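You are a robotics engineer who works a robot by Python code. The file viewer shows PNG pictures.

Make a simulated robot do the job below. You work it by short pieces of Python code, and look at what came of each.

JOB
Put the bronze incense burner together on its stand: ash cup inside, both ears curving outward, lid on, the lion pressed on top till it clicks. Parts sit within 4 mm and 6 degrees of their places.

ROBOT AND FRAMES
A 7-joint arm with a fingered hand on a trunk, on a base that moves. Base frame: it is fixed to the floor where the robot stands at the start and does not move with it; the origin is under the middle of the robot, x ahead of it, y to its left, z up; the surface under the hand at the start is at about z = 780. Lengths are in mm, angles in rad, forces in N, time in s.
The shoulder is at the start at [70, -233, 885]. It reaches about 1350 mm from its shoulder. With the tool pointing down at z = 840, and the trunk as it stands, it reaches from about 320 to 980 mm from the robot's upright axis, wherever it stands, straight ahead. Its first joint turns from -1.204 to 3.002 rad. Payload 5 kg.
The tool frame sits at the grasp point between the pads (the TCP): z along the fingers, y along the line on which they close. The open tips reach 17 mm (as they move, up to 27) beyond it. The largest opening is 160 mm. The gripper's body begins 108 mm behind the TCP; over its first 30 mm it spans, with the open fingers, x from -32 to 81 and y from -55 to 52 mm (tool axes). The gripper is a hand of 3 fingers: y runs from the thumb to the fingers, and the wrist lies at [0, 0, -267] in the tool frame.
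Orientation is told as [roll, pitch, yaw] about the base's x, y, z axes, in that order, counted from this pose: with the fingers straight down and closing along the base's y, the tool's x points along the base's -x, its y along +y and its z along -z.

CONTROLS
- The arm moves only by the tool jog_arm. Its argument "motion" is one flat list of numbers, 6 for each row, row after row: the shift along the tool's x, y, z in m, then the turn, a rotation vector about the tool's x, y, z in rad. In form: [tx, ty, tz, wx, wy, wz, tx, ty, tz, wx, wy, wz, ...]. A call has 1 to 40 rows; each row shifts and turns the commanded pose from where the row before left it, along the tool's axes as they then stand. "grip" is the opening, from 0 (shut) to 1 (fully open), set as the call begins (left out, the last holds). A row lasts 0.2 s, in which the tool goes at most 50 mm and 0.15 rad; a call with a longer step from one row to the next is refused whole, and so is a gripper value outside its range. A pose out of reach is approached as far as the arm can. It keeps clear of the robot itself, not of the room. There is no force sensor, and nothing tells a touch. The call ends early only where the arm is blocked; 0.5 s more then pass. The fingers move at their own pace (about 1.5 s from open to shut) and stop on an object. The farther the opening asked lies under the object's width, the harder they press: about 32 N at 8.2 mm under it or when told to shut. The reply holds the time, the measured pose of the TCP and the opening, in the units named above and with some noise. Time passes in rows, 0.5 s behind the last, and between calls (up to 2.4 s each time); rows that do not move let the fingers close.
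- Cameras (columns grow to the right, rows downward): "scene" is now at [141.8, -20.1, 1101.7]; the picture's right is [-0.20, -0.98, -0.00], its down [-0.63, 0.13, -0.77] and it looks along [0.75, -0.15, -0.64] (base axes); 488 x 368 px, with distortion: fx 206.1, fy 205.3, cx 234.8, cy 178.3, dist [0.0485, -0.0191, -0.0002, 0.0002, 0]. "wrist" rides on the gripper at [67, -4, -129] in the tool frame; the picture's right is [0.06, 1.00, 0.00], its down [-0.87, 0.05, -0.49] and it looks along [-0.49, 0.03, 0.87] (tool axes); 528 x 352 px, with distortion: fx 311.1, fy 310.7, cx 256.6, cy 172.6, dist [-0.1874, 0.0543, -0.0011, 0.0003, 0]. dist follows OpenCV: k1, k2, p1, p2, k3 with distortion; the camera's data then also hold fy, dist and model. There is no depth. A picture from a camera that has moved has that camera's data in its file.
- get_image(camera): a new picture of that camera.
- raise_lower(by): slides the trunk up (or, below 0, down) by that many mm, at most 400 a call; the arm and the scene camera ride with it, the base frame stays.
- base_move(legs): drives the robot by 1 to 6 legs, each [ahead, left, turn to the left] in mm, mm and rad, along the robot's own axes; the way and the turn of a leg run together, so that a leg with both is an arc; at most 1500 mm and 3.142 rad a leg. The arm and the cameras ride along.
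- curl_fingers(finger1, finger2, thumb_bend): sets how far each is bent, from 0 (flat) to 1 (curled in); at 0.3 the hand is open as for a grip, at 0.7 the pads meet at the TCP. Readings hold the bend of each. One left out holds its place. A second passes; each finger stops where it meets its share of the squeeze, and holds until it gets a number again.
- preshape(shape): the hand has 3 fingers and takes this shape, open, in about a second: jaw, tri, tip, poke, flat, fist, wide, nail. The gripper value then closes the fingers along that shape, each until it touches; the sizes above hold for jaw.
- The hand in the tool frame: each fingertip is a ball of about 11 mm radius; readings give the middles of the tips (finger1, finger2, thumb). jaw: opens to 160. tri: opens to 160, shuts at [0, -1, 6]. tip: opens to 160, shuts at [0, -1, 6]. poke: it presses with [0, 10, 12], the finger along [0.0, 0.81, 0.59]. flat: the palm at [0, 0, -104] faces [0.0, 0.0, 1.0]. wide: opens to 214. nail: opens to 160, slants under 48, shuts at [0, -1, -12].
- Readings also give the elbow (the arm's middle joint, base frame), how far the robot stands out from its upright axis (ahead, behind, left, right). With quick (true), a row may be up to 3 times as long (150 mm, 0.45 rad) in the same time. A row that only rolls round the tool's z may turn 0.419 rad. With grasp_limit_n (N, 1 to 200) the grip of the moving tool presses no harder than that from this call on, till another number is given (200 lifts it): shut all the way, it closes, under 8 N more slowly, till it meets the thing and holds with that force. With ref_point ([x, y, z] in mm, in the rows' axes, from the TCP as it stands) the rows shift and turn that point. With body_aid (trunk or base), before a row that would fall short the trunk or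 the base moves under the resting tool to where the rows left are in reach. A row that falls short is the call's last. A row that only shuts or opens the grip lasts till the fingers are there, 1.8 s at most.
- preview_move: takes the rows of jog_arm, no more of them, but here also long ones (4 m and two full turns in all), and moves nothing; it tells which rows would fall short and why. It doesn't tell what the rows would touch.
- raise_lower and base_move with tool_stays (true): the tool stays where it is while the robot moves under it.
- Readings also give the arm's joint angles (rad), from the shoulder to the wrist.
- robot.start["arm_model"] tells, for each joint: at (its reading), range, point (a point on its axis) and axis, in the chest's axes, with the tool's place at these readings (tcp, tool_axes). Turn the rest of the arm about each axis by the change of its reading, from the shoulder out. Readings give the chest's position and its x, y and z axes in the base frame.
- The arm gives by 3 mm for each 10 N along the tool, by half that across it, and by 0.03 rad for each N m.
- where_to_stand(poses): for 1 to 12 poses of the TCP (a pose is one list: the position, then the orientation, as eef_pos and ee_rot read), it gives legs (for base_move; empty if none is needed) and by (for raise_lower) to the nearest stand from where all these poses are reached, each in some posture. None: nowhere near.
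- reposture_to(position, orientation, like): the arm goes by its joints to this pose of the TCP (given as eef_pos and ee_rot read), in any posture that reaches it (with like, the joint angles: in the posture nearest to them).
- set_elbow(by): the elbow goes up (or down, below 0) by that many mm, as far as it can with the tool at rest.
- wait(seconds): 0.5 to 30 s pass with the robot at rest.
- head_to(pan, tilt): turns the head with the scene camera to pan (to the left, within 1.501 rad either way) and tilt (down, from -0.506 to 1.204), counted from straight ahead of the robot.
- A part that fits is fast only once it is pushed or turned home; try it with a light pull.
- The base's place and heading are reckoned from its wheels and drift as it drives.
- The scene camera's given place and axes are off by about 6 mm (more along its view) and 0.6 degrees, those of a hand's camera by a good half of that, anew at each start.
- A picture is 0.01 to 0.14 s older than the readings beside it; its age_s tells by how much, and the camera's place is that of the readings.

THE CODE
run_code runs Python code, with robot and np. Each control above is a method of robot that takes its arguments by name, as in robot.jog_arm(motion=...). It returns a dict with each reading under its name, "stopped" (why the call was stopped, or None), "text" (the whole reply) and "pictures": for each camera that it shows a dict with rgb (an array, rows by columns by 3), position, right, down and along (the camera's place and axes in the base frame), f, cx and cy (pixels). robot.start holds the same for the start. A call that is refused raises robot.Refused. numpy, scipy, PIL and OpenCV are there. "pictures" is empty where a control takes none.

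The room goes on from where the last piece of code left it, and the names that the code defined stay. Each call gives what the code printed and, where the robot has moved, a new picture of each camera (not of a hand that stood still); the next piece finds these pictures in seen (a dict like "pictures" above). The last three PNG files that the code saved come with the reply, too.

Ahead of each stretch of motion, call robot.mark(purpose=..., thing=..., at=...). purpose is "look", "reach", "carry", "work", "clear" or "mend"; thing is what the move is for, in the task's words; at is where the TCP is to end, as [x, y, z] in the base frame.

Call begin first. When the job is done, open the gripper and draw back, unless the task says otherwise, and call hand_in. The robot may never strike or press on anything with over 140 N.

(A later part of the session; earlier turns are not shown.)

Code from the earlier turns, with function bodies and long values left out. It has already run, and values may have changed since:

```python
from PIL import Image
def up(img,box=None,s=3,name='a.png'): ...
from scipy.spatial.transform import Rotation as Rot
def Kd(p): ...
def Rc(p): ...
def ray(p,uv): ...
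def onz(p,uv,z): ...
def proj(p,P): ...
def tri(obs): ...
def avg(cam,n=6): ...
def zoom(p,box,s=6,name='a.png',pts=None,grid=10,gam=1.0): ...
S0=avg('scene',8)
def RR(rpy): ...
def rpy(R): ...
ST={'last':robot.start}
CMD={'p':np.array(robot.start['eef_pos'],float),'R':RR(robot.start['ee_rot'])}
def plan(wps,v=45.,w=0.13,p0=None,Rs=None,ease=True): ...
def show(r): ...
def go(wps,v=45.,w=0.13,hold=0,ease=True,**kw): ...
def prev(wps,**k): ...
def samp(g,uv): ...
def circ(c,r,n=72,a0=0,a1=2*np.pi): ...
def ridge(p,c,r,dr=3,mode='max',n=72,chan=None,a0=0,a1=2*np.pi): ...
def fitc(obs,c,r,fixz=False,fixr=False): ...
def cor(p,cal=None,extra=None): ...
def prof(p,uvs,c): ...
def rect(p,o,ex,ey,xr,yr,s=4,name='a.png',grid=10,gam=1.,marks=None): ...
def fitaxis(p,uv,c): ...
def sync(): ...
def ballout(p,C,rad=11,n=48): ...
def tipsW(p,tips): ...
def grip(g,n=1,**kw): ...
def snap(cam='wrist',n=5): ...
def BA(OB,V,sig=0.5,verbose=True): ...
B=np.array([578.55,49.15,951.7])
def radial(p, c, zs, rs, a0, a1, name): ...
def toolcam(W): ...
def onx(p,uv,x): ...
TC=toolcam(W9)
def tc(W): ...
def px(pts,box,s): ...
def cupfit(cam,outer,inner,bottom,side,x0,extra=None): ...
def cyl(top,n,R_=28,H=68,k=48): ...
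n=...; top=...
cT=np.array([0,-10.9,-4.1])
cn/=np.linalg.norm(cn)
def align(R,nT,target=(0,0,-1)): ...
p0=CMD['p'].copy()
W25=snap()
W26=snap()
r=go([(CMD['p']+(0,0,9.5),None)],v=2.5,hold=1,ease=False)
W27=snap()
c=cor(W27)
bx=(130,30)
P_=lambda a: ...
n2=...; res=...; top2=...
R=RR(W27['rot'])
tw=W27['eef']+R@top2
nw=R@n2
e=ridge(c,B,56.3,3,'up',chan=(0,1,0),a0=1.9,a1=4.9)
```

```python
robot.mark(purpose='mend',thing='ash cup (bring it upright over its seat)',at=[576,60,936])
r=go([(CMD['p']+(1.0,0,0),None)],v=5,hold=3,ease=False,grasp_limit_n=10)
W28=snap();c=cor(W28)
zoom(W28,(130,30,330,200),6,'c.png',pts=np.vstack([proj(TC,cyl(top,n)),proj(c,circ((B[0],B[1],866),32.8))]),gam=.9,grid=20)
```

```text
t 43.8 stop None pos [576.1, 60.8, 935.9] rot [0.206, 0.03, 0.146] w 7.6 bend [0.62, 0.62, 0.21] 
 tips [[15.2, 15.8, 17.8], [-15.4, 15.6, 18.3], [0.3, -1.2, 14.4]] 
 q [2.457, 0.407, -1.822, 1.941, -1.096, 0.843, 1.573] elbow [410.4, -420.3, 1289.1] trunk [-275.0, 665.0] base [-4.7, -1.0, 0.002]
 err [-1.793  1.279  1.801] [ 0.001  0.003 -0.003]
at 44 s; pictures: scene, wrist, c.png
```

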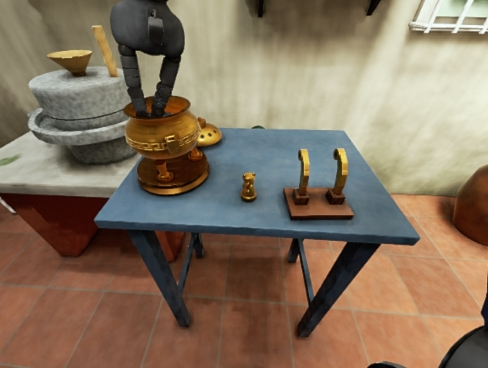

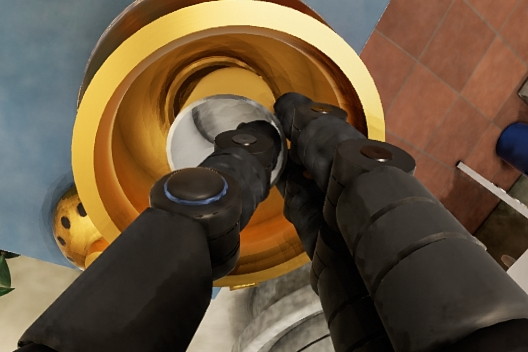

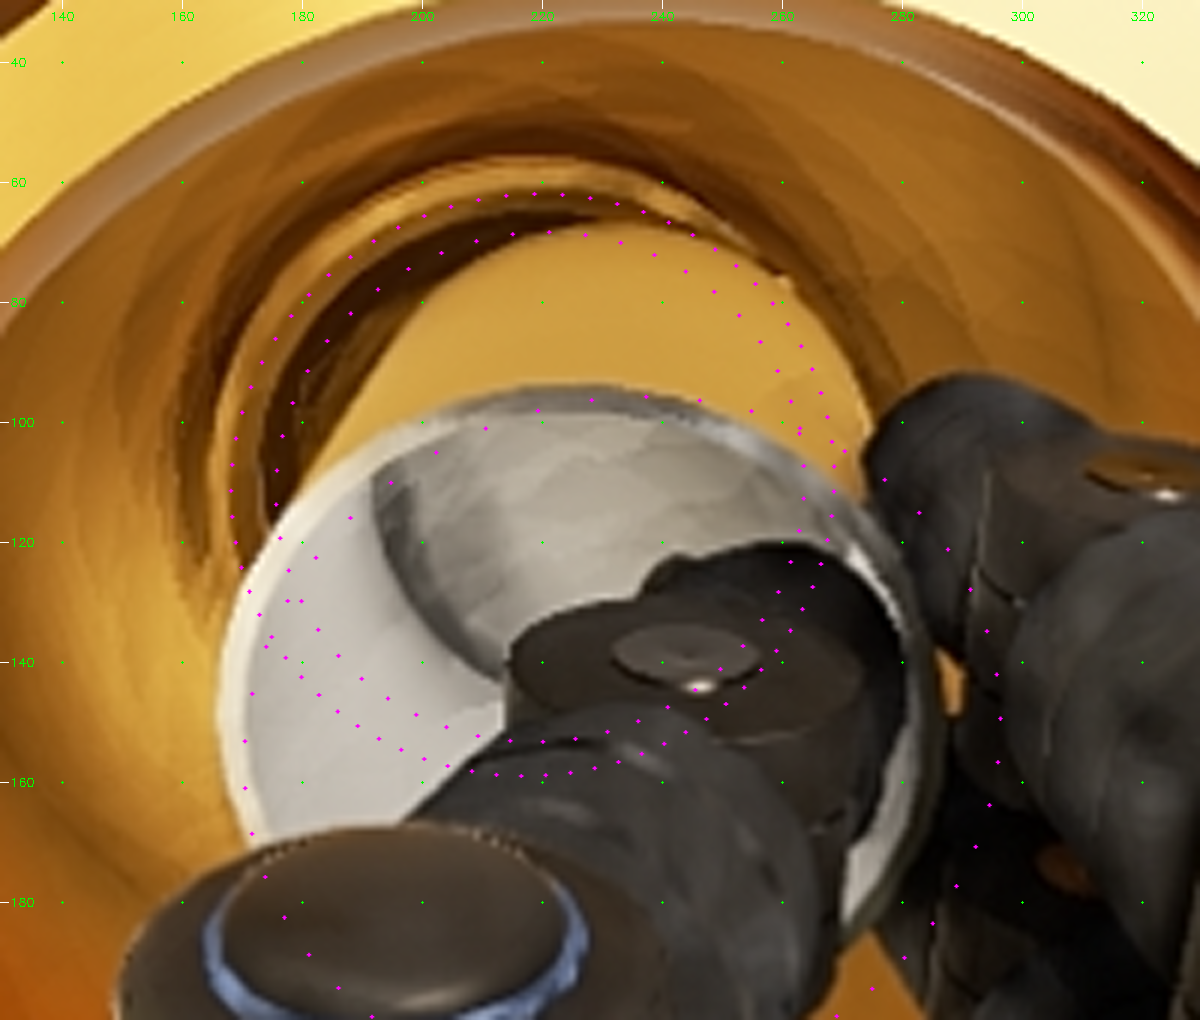

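```python
robot.mark(purpose='mend',thing='ash cup (centre its foot in the seat)',at=[578,52,935])
r=go([(CMD['p']+(2.6,-8.5,-1.5),None)],v=3,hold=1,ease=False)
W29=snap();c=cor(W29)
zoom(W29,(130,30,330,200),6,'c.png',pts=np.vstack([proj(c,circ((B[0],B[1],866),32.8))]),gam=.9,grid=20)
```

```text
t 45.0 stop None pos [579.4, 52.6, 934.4] rot [0.206, 0.03, 0.146] w 7.6 bend [0.62, 0.62, 0.22] 
 tips [[15.2, 15.8, 17.8], [-15.4, 15.6, 18.3], [0.3, -1.2, 14.4]] 
 q [2.457, 0.419, -1.829, 1.944, -1.103, 0.841, 1.559] elbow [411.5, -430.9, 1288.1] trunk [-275.0, 665.0] base [-4.7, -1.0, 0.002]
 err [-1.093  1.579  1.801] [ 0.001  0.003 -0.003]
at 45 s; pictures: scene, wrist, c.png
```

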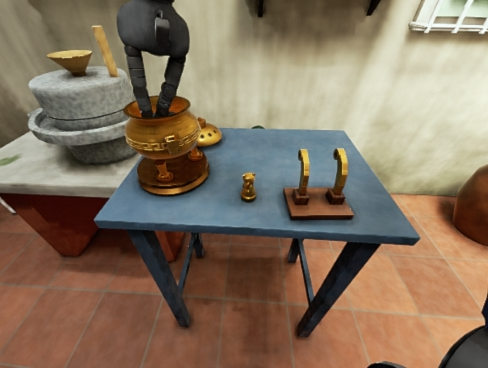

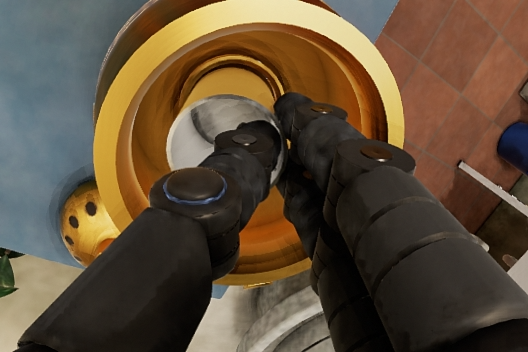

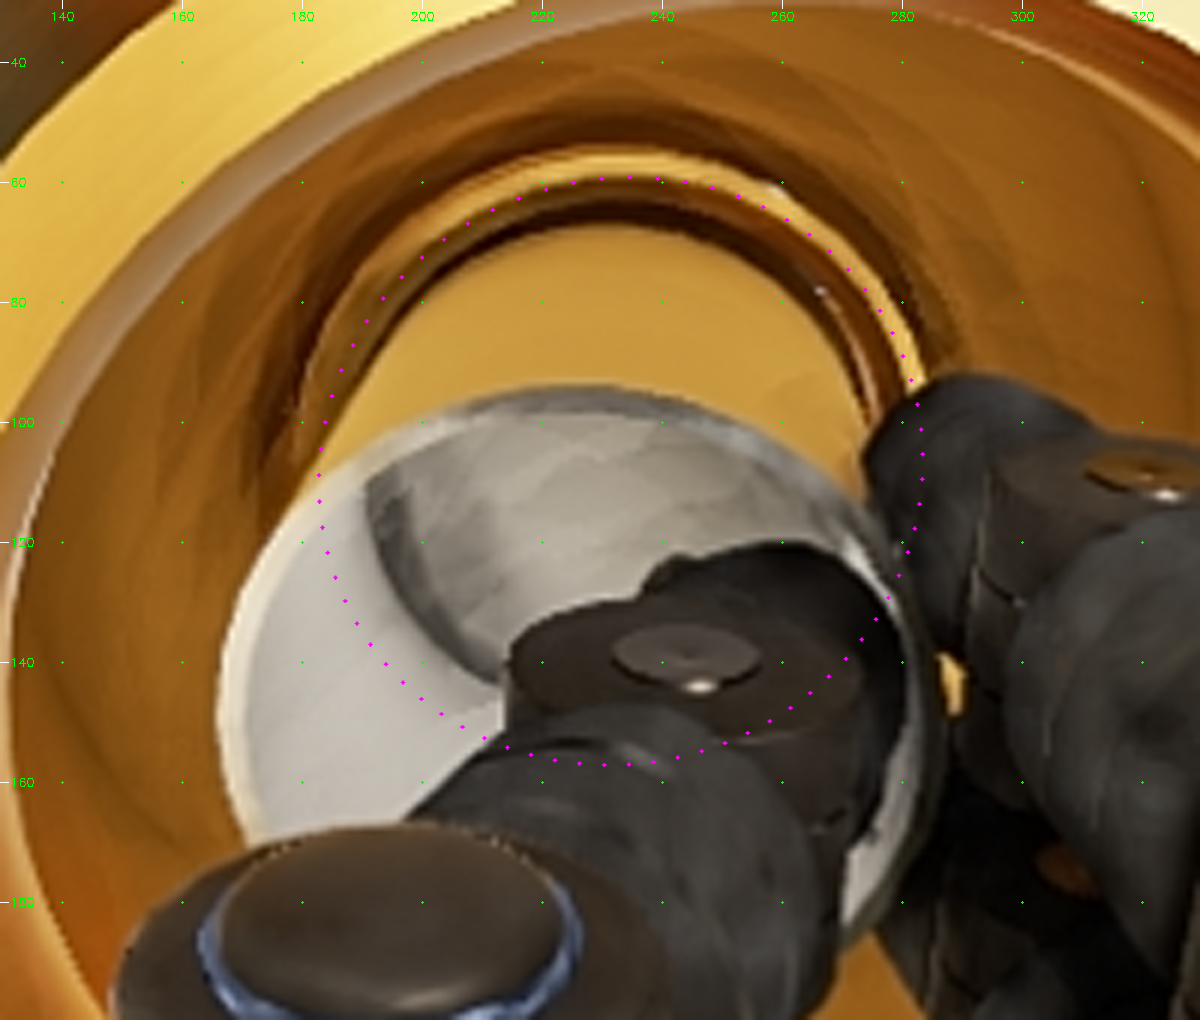

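```python
def rot_about(pw,rv):
    Q=Rot.from_rotvec(rv).as_matrix();off=np.array(ST['last']['eef_pos'])-CMD['p'];pw=np.array(pw)-off
    return pw+Q@(CMD['p']-pw),Q@CMD['R']
u15=np.array([np.cos(.146),np.sin(.146),0]);v15=np.array([-u15[1],u15[0],0])
p1,R1=rot_about((B[0],B[1],864),-0.135*u15-0.025*v15)
robot.mark(purpose='mend',thing='ash cup (upright in the seat)',at=[float(x) for x in p1])
r=go([(p1+(0,0.5,1.5),R1)],v=4,w=0.035,hold=1)
W30=snap();c=cor(W30)
zoom(W30,(130,30,330,200),6,'c.png',pts=np.vstack([proj(c,circ((B[0],B[1],866),32.8))]),gam=.9,grid=20)
S30=snap('scene');zoom(S30,(115,55,200,135),12,'a.png',gam=.8)
```

```text
t 46.5 stop None pos [578.1, 61.9, 936.5] rot [0.071, -0.002, 0.144] w 8.2 bend [0.62, 0.62, 0.22] 
 tips [[15.2, 15.8, 17.8], [-15.4, 15.6, 18.3], [0.3, -1.2, 14.4]] 
 q [2.513, 0.318, -1.859, 1.918, -1.178, 0.846, 1.525] elbow [398.5, -376.2, 1319.1] trunk [-275.0, 665.0] base [-4.7, -1.0, 0.002]
 err [0.712 1.288 3.473] [ 0.002 -0.004 -0.003]
at 47 s; pictures: scene, wrist, c.png, a.png
```

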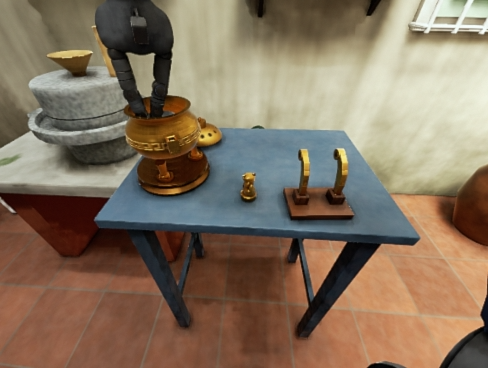

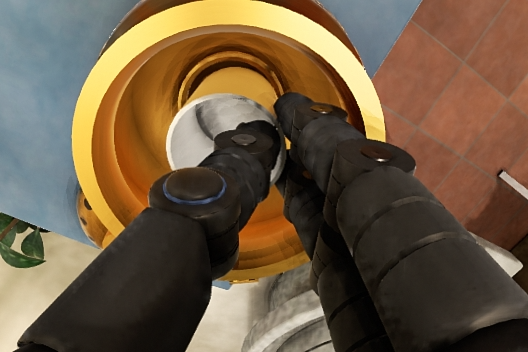

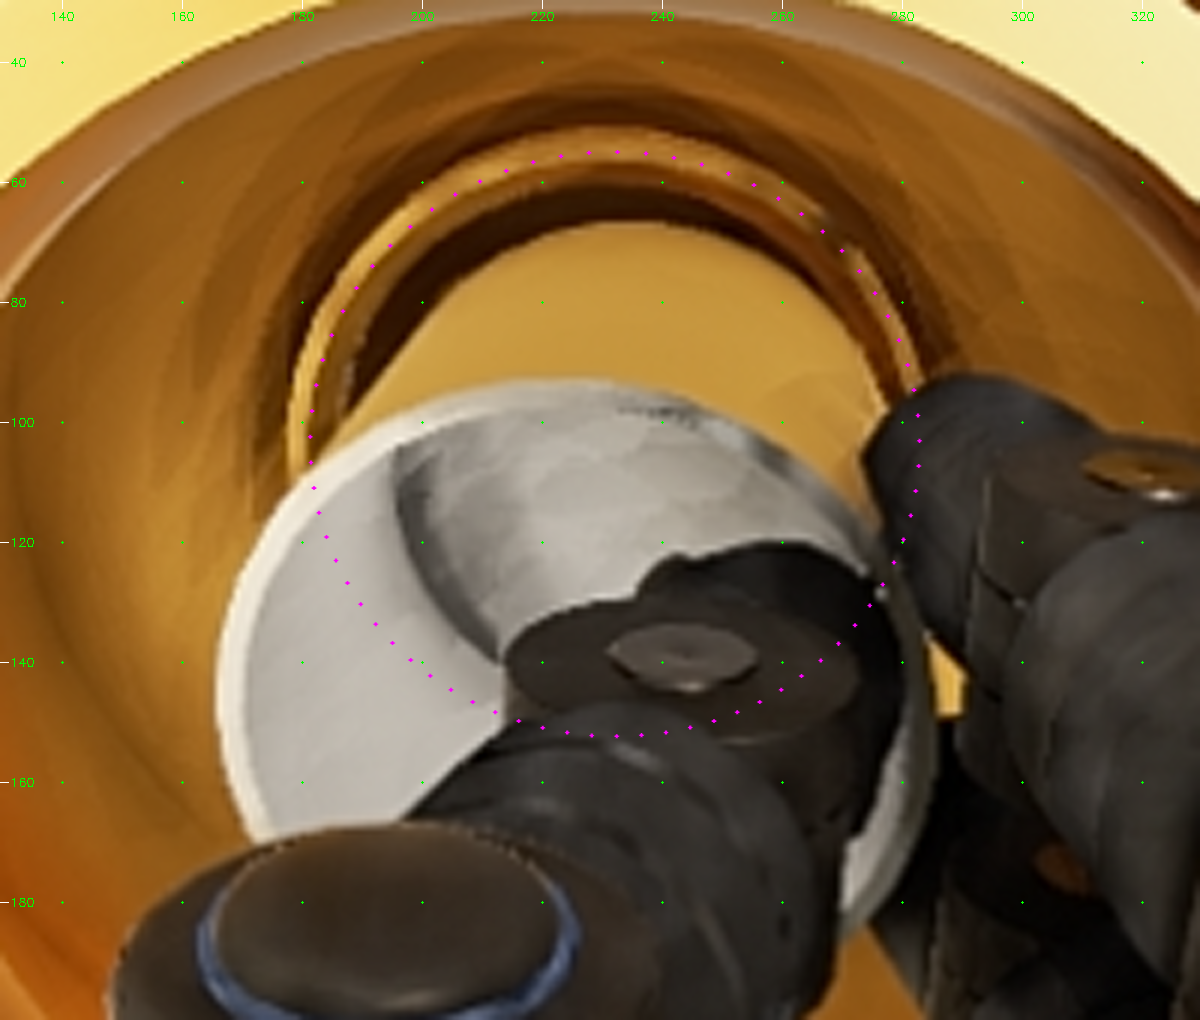

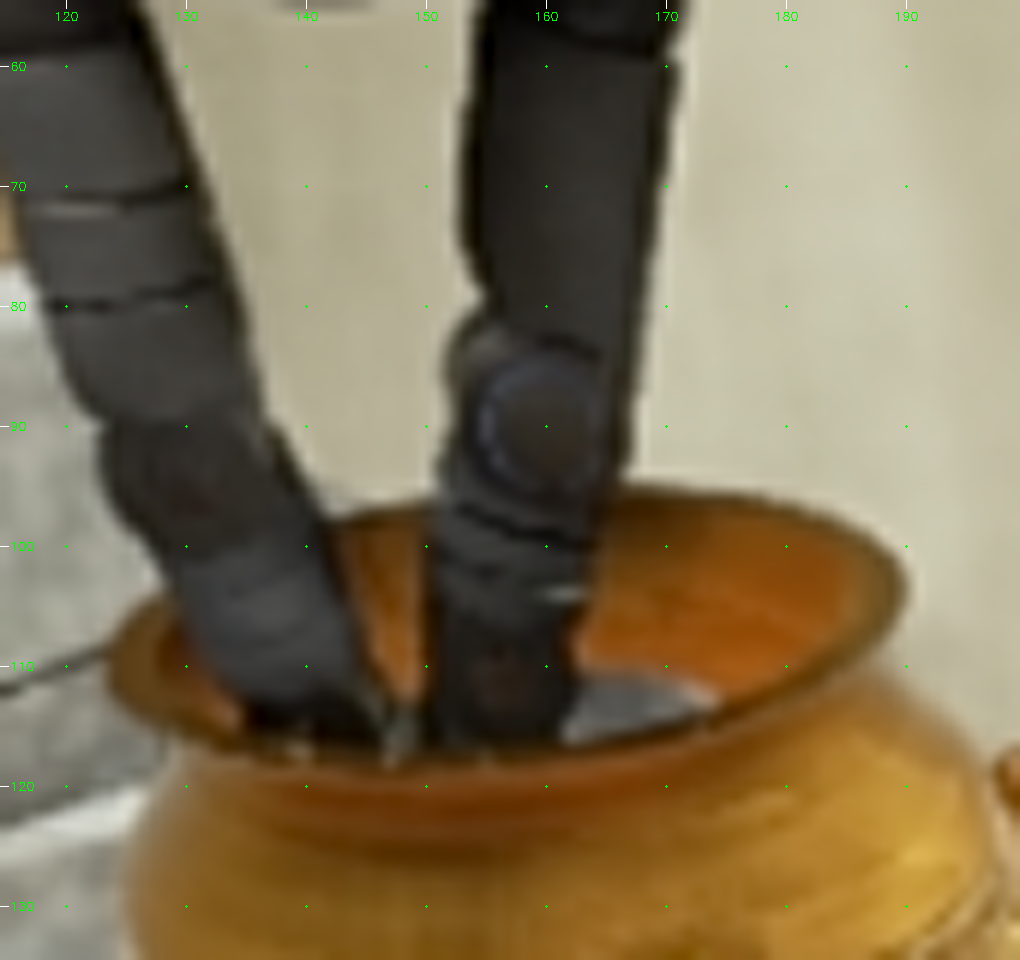

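```python
robot.mark(purpose='clear',thing='ash cup',at=[578,62,936])
r=robot.curl_fingers(thumb_bend=0.74);ST['last']=r;show(r)
W31=snap();c=cor(W31)
zoom(W31,(130,30,330,200),6,'c.png',pts=np.vstack([proj(c,circ((B[0],B[1],866),32.8)),proj(c,circ((B[0],B[1],926.5),28))]),gam=.9,grid=20)
S31=snap('scene');zoom(S31,(115,55,200,135),12,'a.png',gam=.8)
```

```text
t 47.4 stop None pos [578.2, 61.6, 936.3] rot [0.071, -0.002, 0.144] w 9.7 bend [0.63, 0.62, 0.3] 
 tips [[15.6, 13.5, 18.0], [-14.9, 14.3, 17.8], [-0.1, -4.5, 14.7]] 
 q [2.513, 0.316, -1.859, 1.918, -1.178, 0.846, 1.525] elbow [398.5, -376.2, 1319.1] trunk [-275.0, 665.0] base [-4.7, -1.0, 0.002]
at 47 s; pictures: scene, wrist, c.png, a.png
```

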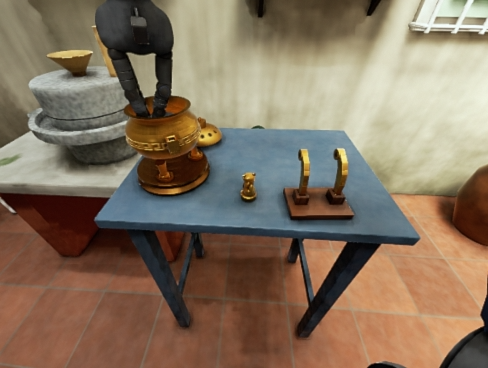

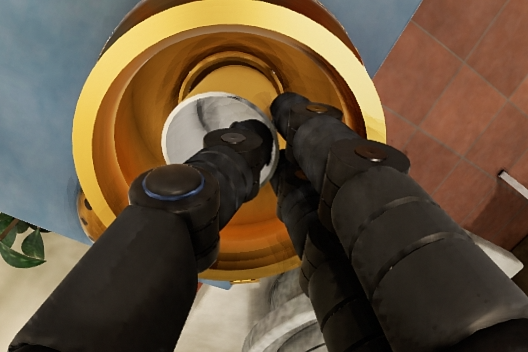

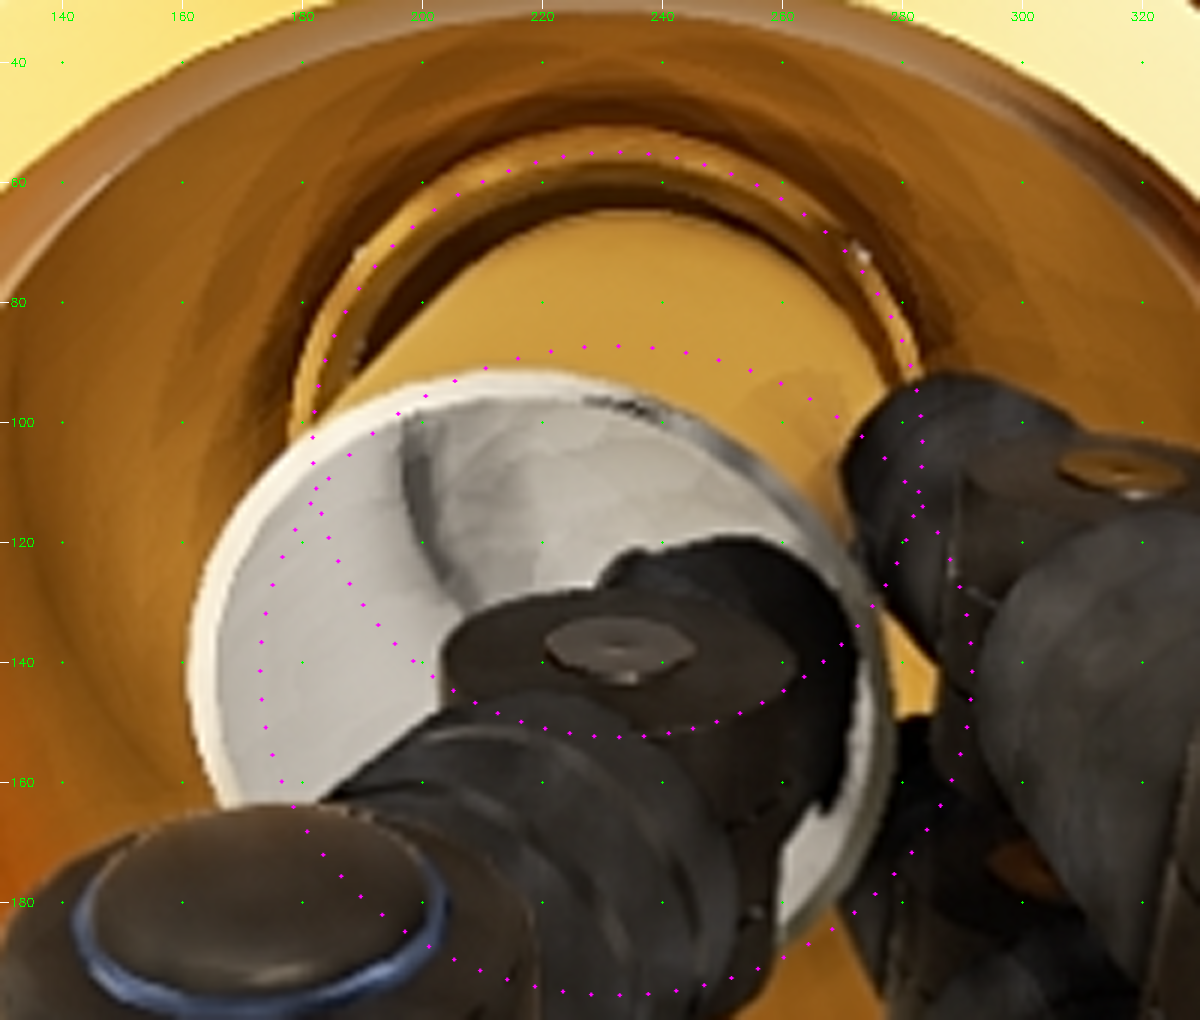

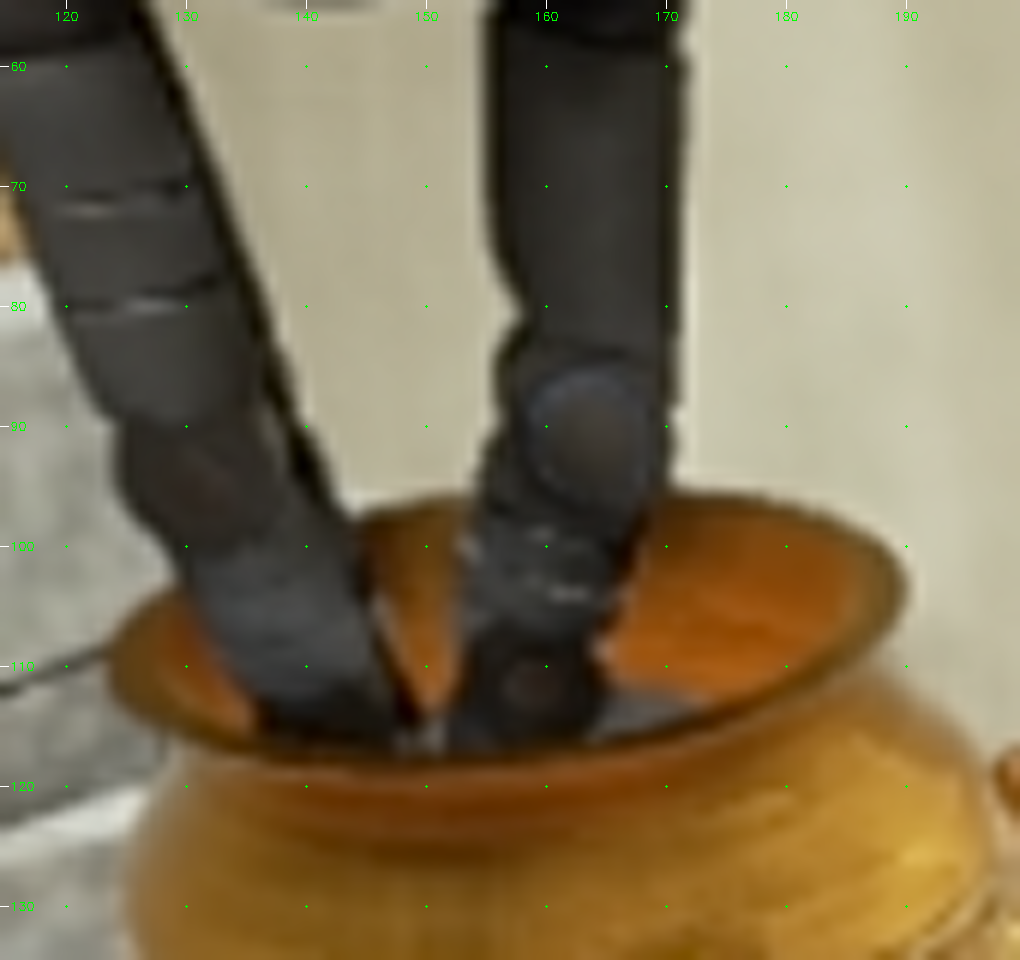

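```python
r=robot.curl_fingers(thumb_bend=0.73);ST['last']=r;show(r)
W32=snap();c=cor(W32)
zoom(W32,(130,30,330,200),6,'c.png',pts=np.vstack([proj(c,circ((B[0],B[1],866),32.8)),proj(c,circ((B[0],B[1],926.5),28))]),gam=.9,grid=20)
S32=snap('scene');zoom(S32,(115,55,200,135),12,'a.png',gam=.8)
```

```text
t 48.3 stop None pos [578.2, 61.6, 936.4] rot [0.071, -0.002, 0.144] w 11.3 bend [0.63, 0.62, 0.31] 
 tips [[15.6, 13.5, 18.0], [-15.3, 14.6, 18.0], [-0.2, -8.5, 14.8]] 
 q [2.513, 0.316, -1.859, 1.916, -1.178, 0.846, 1.525] elbow [398.5, -376.2, 1319.1] trunk [-275.0, 665.0] base [-4.7, -1.0, 0.002]
at 48 s; pictures: scene, wrist, c.png, a.png
```

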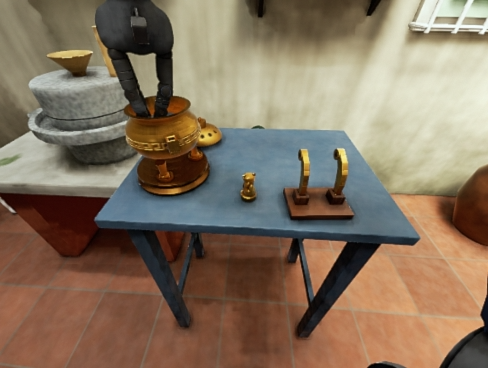

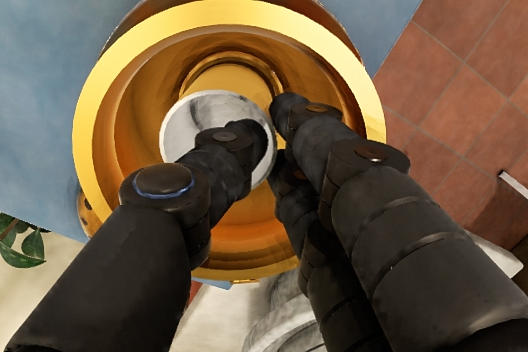

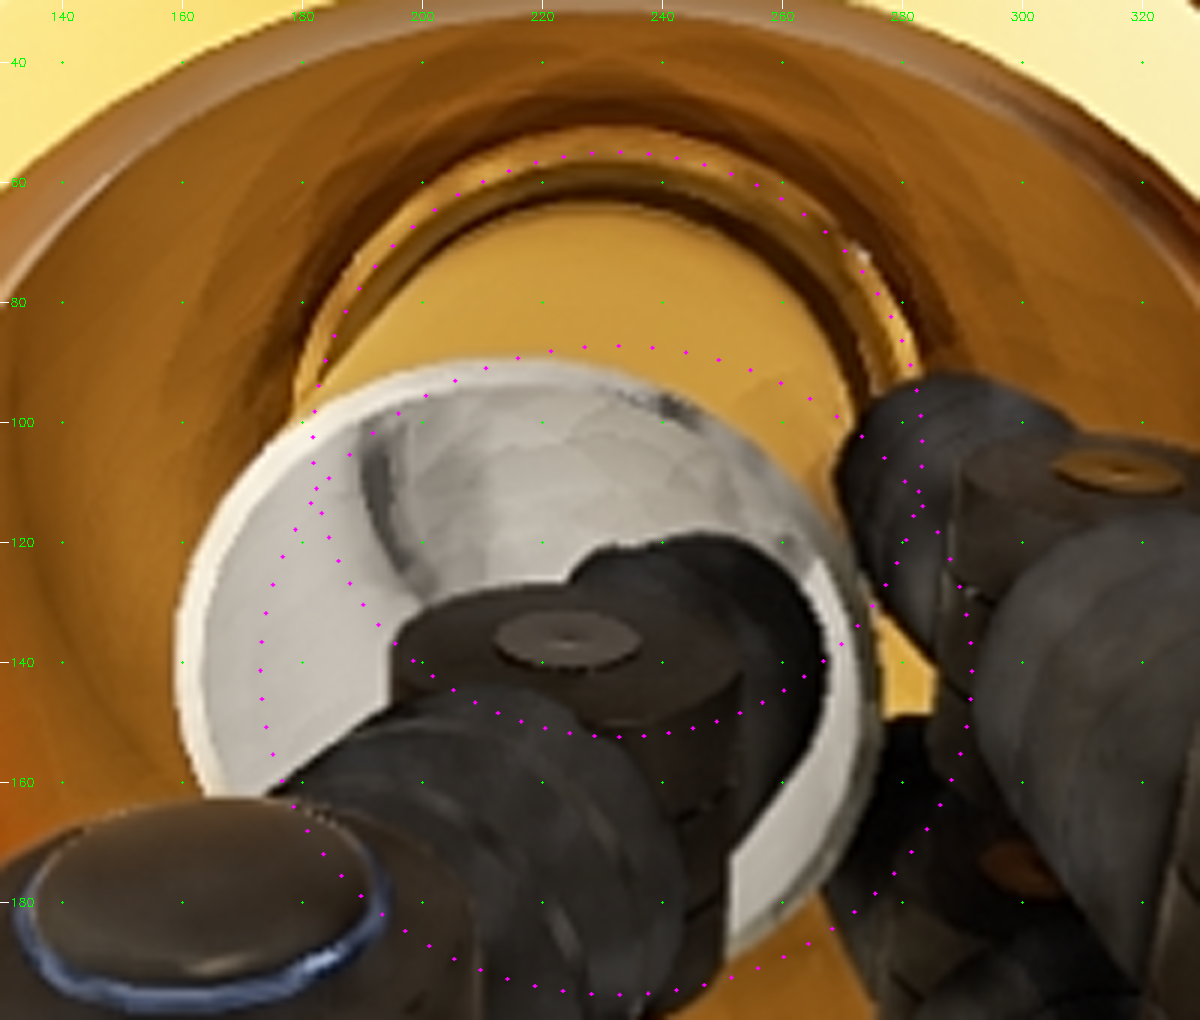

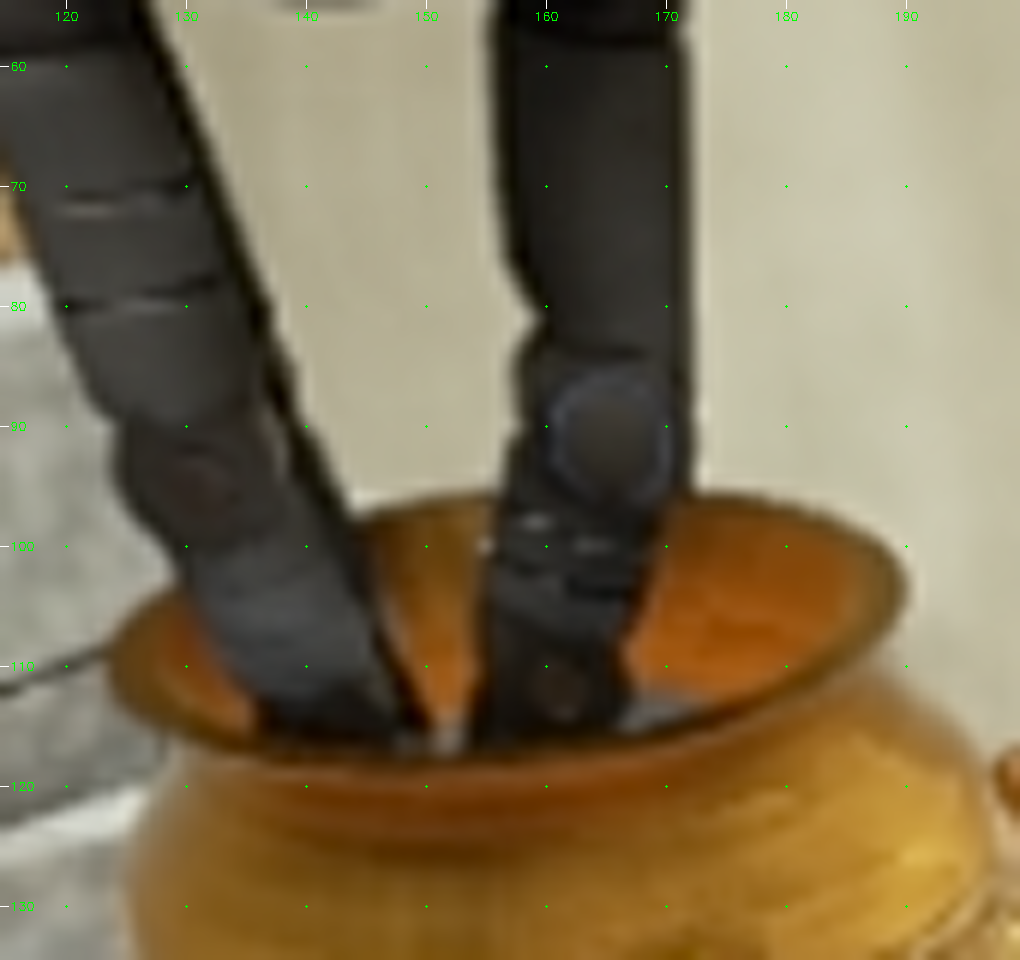

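```python
robot.mark(purpose='clear',thing='ash cup',at=[535,30,1030])
p0=CMD['p'].copy()
r=go([(p0+(0,1.5,14),None),(p0+(0,3,52),None),((535,30,1030),(0,0,0.12))],v=22,w=0.08)
robot.mark(purpose='reach',thing='first ear',at=[535,30,1030])
r=robot.preshape(shape='jaw');ST['last']=r;show(r)
W33=snap();S33=snap('scene');c=cor(W33)
e=ridge(c,B,56.3,3,'up',chan=(0,1,0));x_,m_=fitc([(c,e)],B,56.3,fixr=True);print('rim',x_,m_)
zoom(W33,(150,0,400,250),5,'c.png',pts=np.vstack([proj(c,circ((x_[0],x_[1],926.5),26.8))]),gam=.9,grid=20)
```

```text
t 50.1 stop None pos [534.2, 30.7, 1030.4] rot [0.002, -0.001, 0.124] w 11.8 bend [0.63, 0.63, 0.75] 
 tips [[15.0, 12.6, 18.3], [-15.1, 12.6, 18.3], [-1.0, -9.3, 14.8]] 
 q [2.735, 0.293, -1.943, 1.871, -1.234, 1.054, 1.422] elbow [300.2, -368.3, 1380.6] trunk [-275.0, 665.0] base [-4.7, -1.0, 0.002]
 err [-0.8  0.7  0.4] [ 0.002 -0.001  0.004]
t 51.0 stop None pos [534.2, 30.7, 1030.2] rot [0.002, 0.001, 0.124] w 160.1 bend [0.32, 0.32, 0.31] 
 tips [[15.2, 85.8, 9.2], [-15.0, 85.1, 8.7], [-0.7, -89.0, 6.2]] 
 q [2.733, 0.293, -1.943, 1.871, -1.236, 1.054, 1.422] elbow [300.2, -368.3, 1380.6] trunk [-275.0, 665.0] base [-4.7, -1.0, 0.002]
rim [579.164  49.369 950.857  56.3  ] 0.1601055295986562
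at 51 s; pictures: scene, wrist, c.png
```

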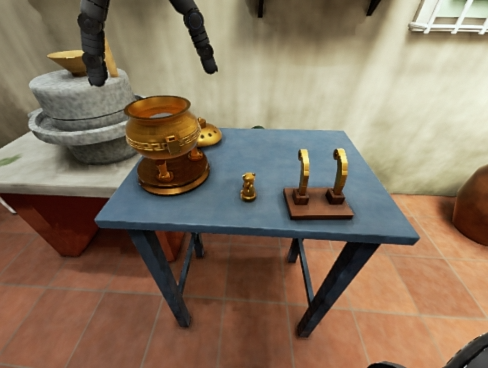

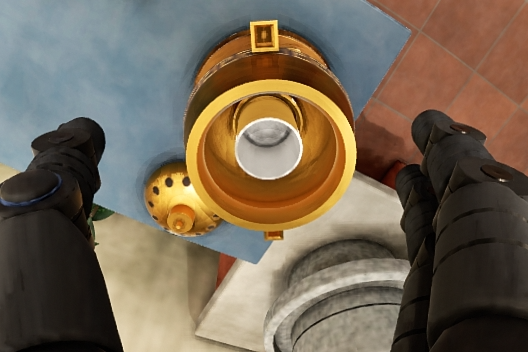

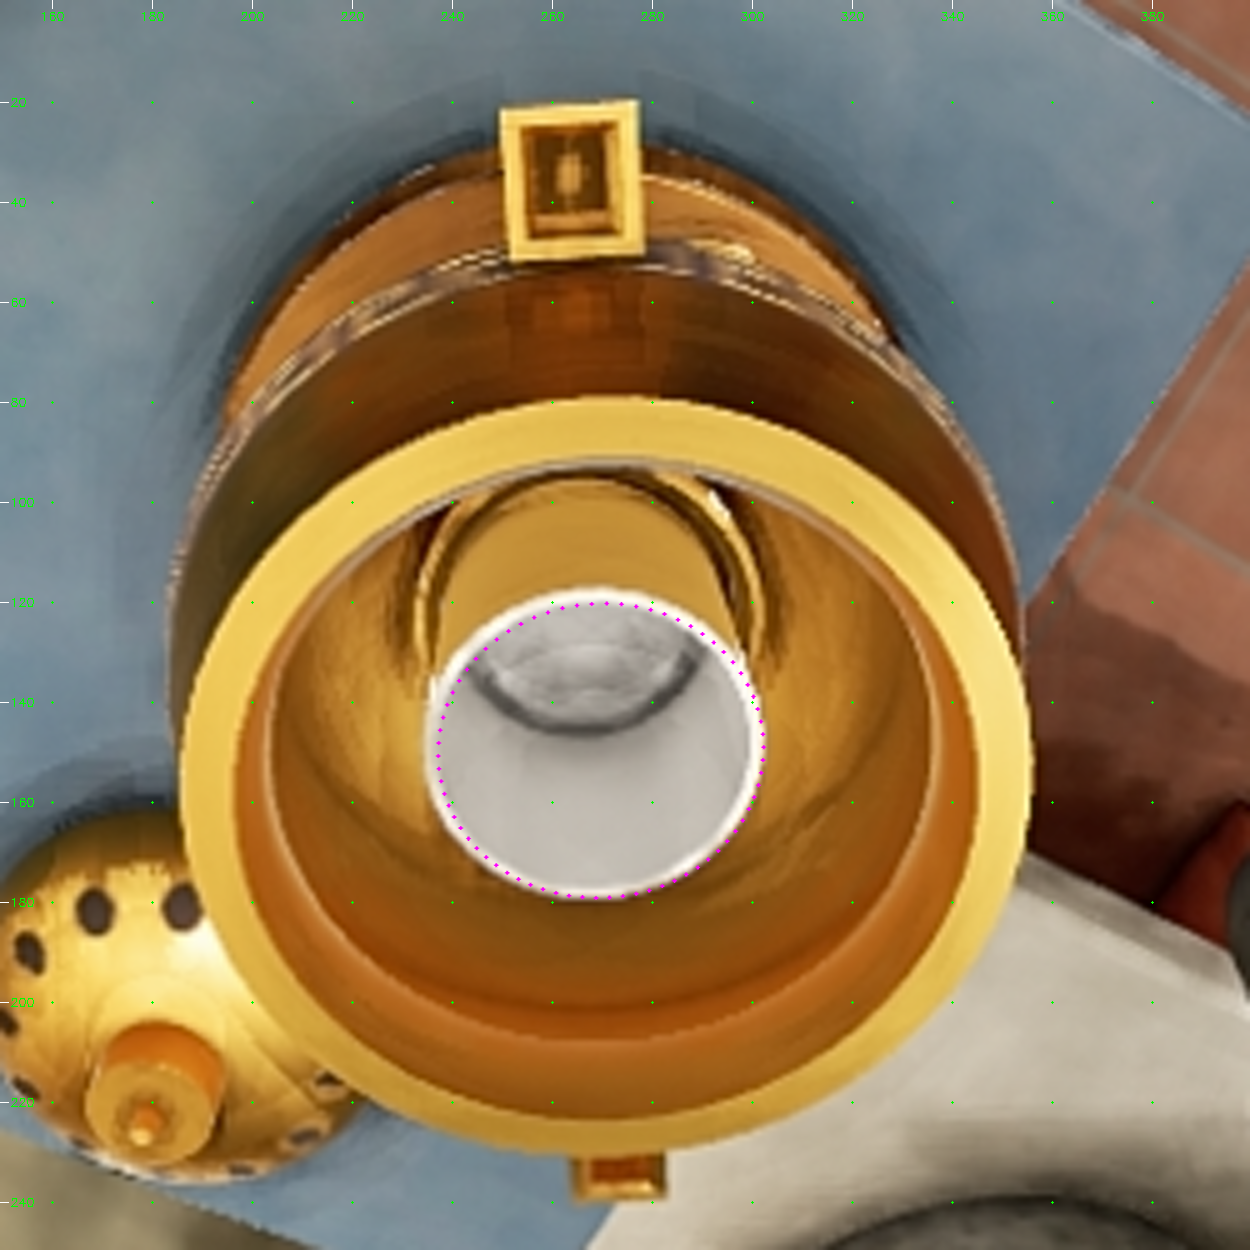

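```python
B33=x_[:3].copy();SA=0.252
u=np.array([np.cos(SA),np.sin(SA),0]);v=np.array([-u[1],u[0],0])
a=rect(c,(*B33[:2],B33[2]-28.5),v,u,(-20,20),(-110,-70),14,None,grid=5)
b=rect(c,(*B33[:2],B33[2]-28.5),v,u,(-20,20),(70,110),14,None,grid=5)
Image.fromarray(np.hstack([a,b])).save('a.png')
robot.mark(purpose='reach',thing='first ear',at=[402,-100,965])
r=go([((450,-25,1015),(0,0,-0.06)),((402,-100,965),(0,0,-0.183))],v=38,grip=0.27,grasp_limit_n=200,hold=1)
W34=snap();S34=snap('scene');c=cor(W34)
zoom(W34,(0,0,220,170),6,'b.png',gam=.8,grid=20)
zoom(W34,(200,50,330,200),8,'c.png',gam=.8,grid=20)
```

```text
t 53.1 stop None pos [400.7, -99.0, 967.2] rot [0.003, -0.002, -0.178] w 47.2 bend [0.59, 0.59, 0.57] 
 tips [[15.0, 31.8, 5.5], [-13.9, 31.9, 6.0], [-0.2, -38.1, 4.5]] 
 q [2.759, 0.62, -1.785, 2.306, -1.227, 1.031, 1.946] elbow [254.2, -528.6, 1325.7] trunk [-275.0, 665.0] base [-4.7, -1.0, 0.002]
 err [-1.3  1.   2.2] [ 0.003 -0.003  0.005]
at 53 s; pictures: scene, wrist, a.png, b.png, c.png
```

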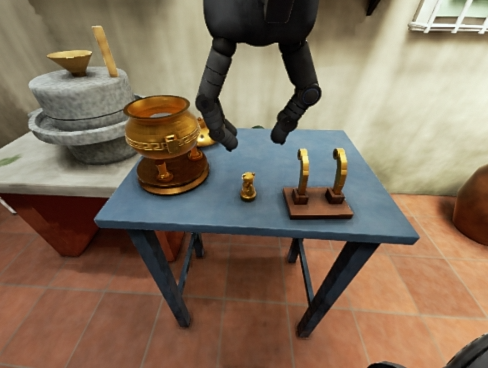

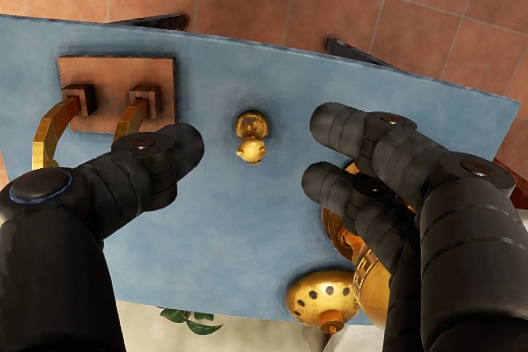

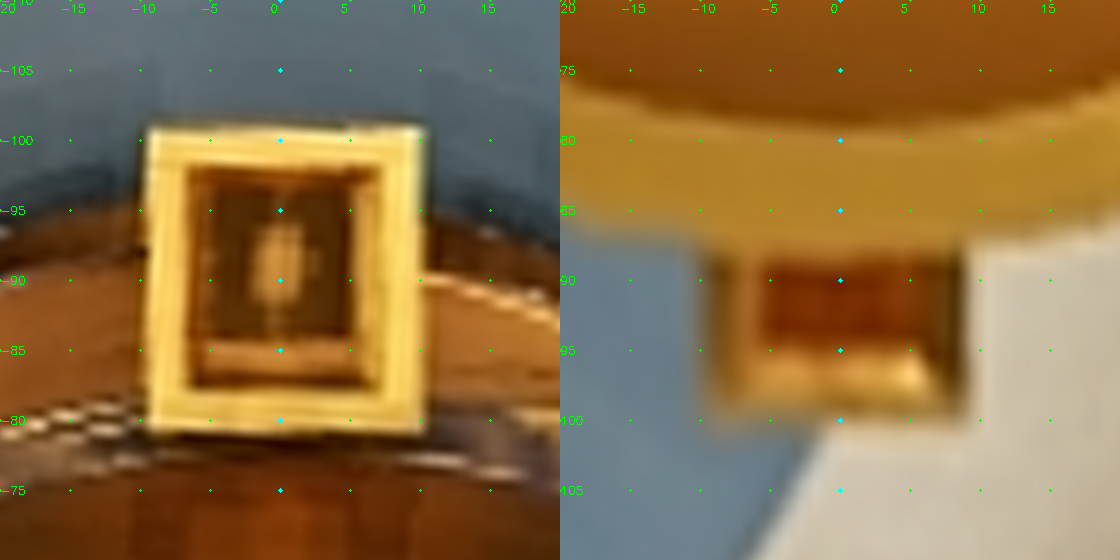

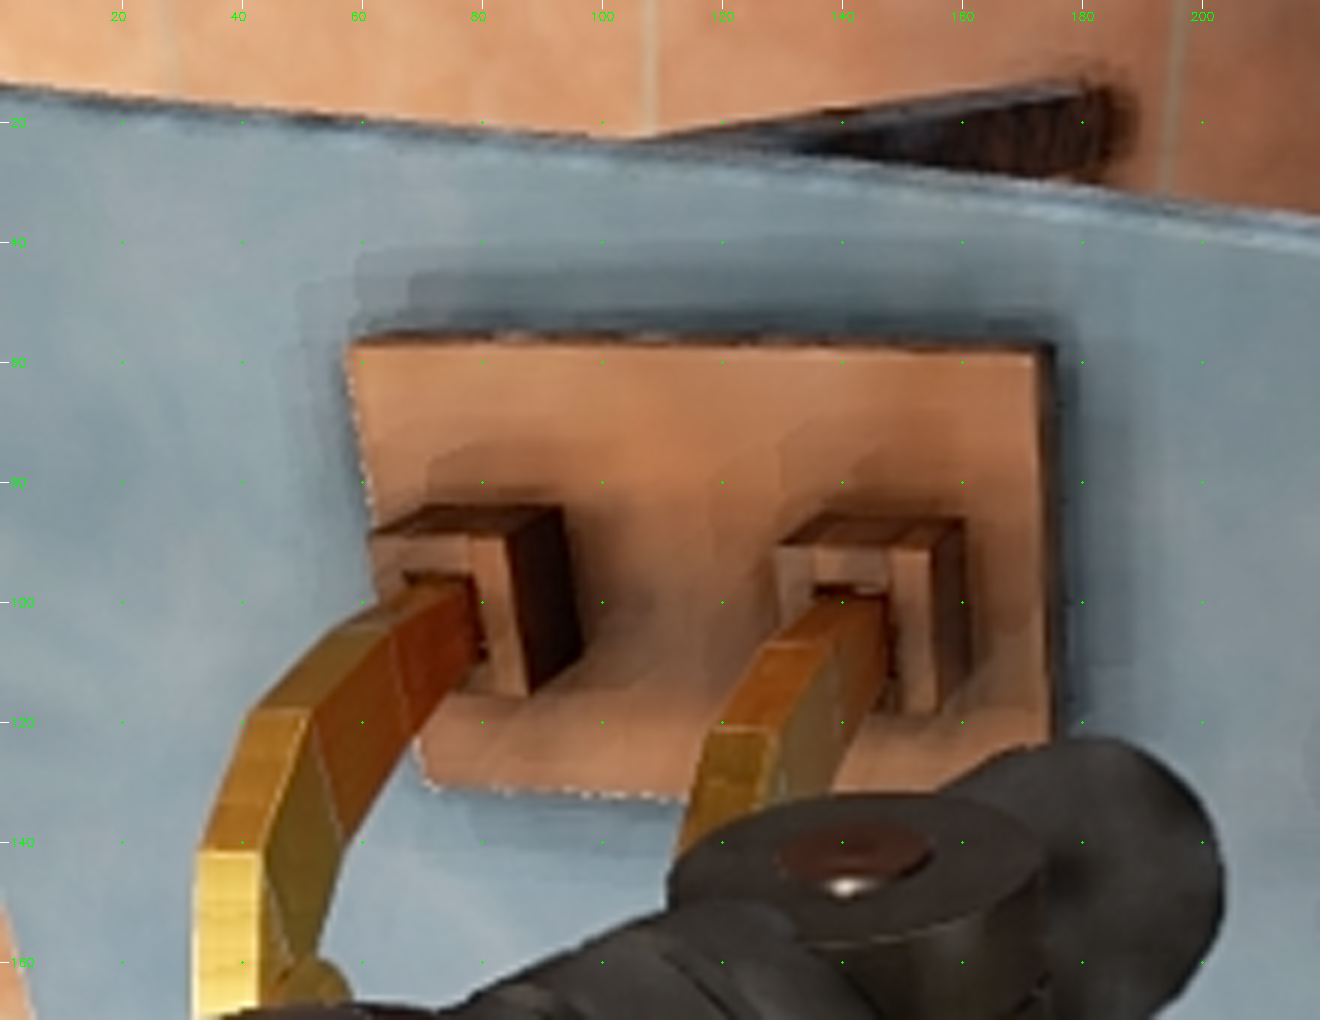

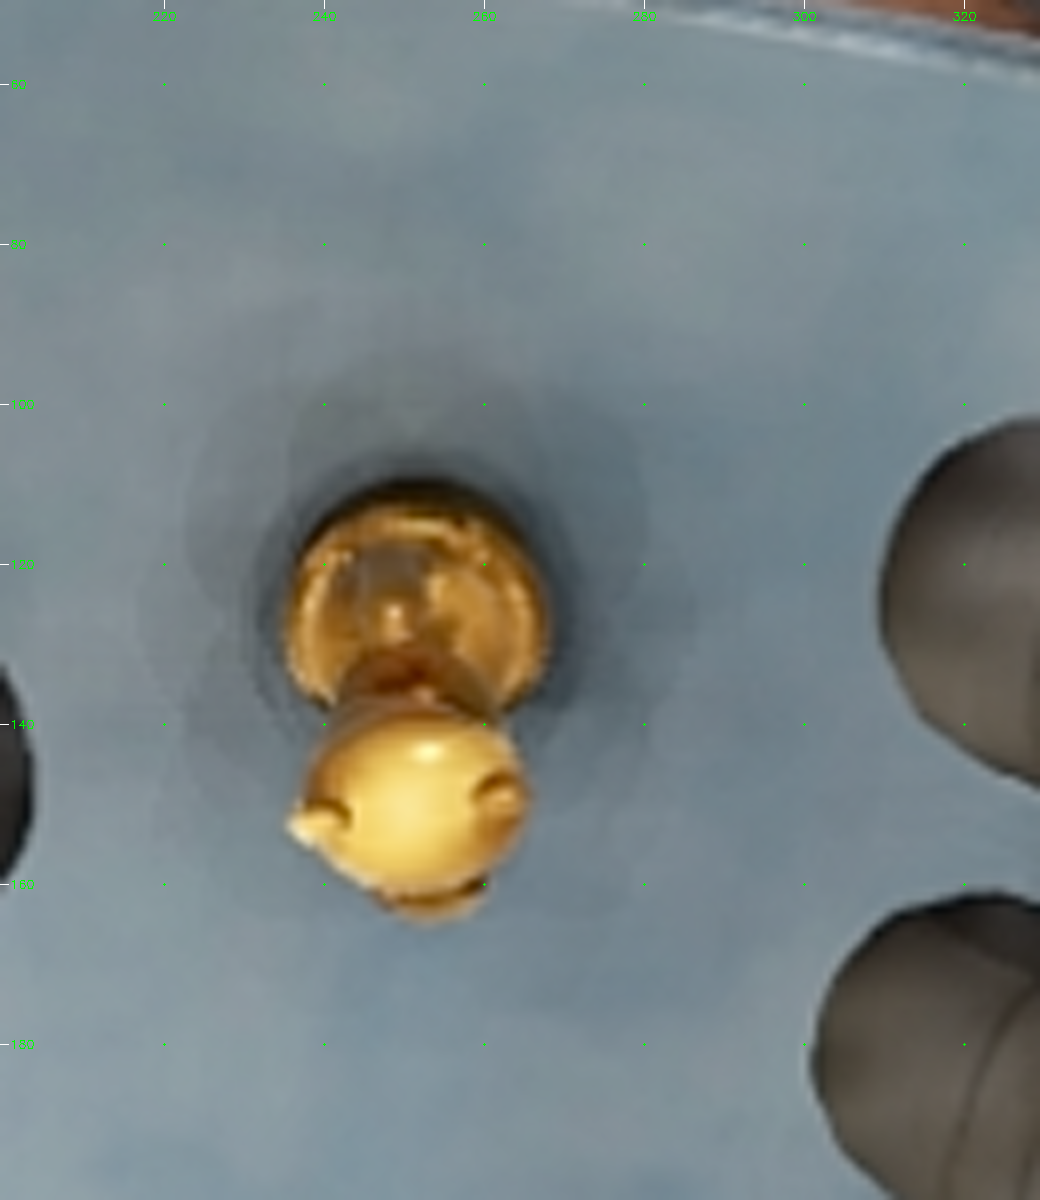

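```python
cs=cor(S34);Z=lambda X,Y:px([(X,Y)],(0,0),6)[0]
zoom(S34,(275,140,365,225),13,'a.png',gam=.7,grid=5)
for n_,w_,s_ in (('NR',Z(345,342),(353.6,214.3)),('NL',Z(1035,352),(290.7,215.3)),('b1NL',Z(930,548),(294.5,196.2)),('b1NR',Z(778,546),(308.3,196))):
    print(n_,tri([(c,w_),(cor(S0),s_)]))
for z in (808,812):
    print(z,onz(c,[Z(778,546),Z(930,548),Z(936,712),Z(370,536),Z(505,540),Z(527,696)],z))
P=onz(c,[Z(345,342),Z(1035,352),Z(428,790),Z(1037,735)],790);print(P,np.arctan2(*(P[1]-P[0])[1::-1])-np.pi/2,np.arctan2(*(P[2]-P[0])[1::-1]),np.arctan2(*(P[3]-P[1])[1::-1]))
```

```text
NR (array([ 350.196, -293.211,  795.381]), [0.2, 0.2])
NL (array([ 372.722, -176.522,  793.992]), [1.1, 1.1])
b1NL (array([ 395.447, -190.227,  821.558]), [1.9, 1.9])
b1NR (array([ 391.322, -215.532,  820.763]), [0.5, 0.5])
808 [[ 393.749 -221.819  808.   ]
 [ 397.872 -197.099  808.   ]
 [ 424.623 -203.035  808.   ]
 [ 380.299 -292.351  808.   ]
 [ 385.137 -268.227  808.   ]
 [ 411.413 -273.748  808.   ]]
812 [[ 392.95  -220.015  812.   ]
 [ 397.016 -195.643  812.   ]
 [ 423.39  -201.496  812.   ]
 [ 379.69  -289.555  812.   ]
 [ 384.46  -265.771  812.   ]
 [ 410.366 -271.214  812.   ]]
[[ 350.383 -297.087  790.   ]
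 [ 372.862 -178.761  790.   ]
 [ 430.558 -312.043  790.   ]
 [ 436.745 -193.11   790.   ]] -0.1877399679630578 -0.18441813224016743 -0.2209517286409868
at 53 s; pictures: a.png
```

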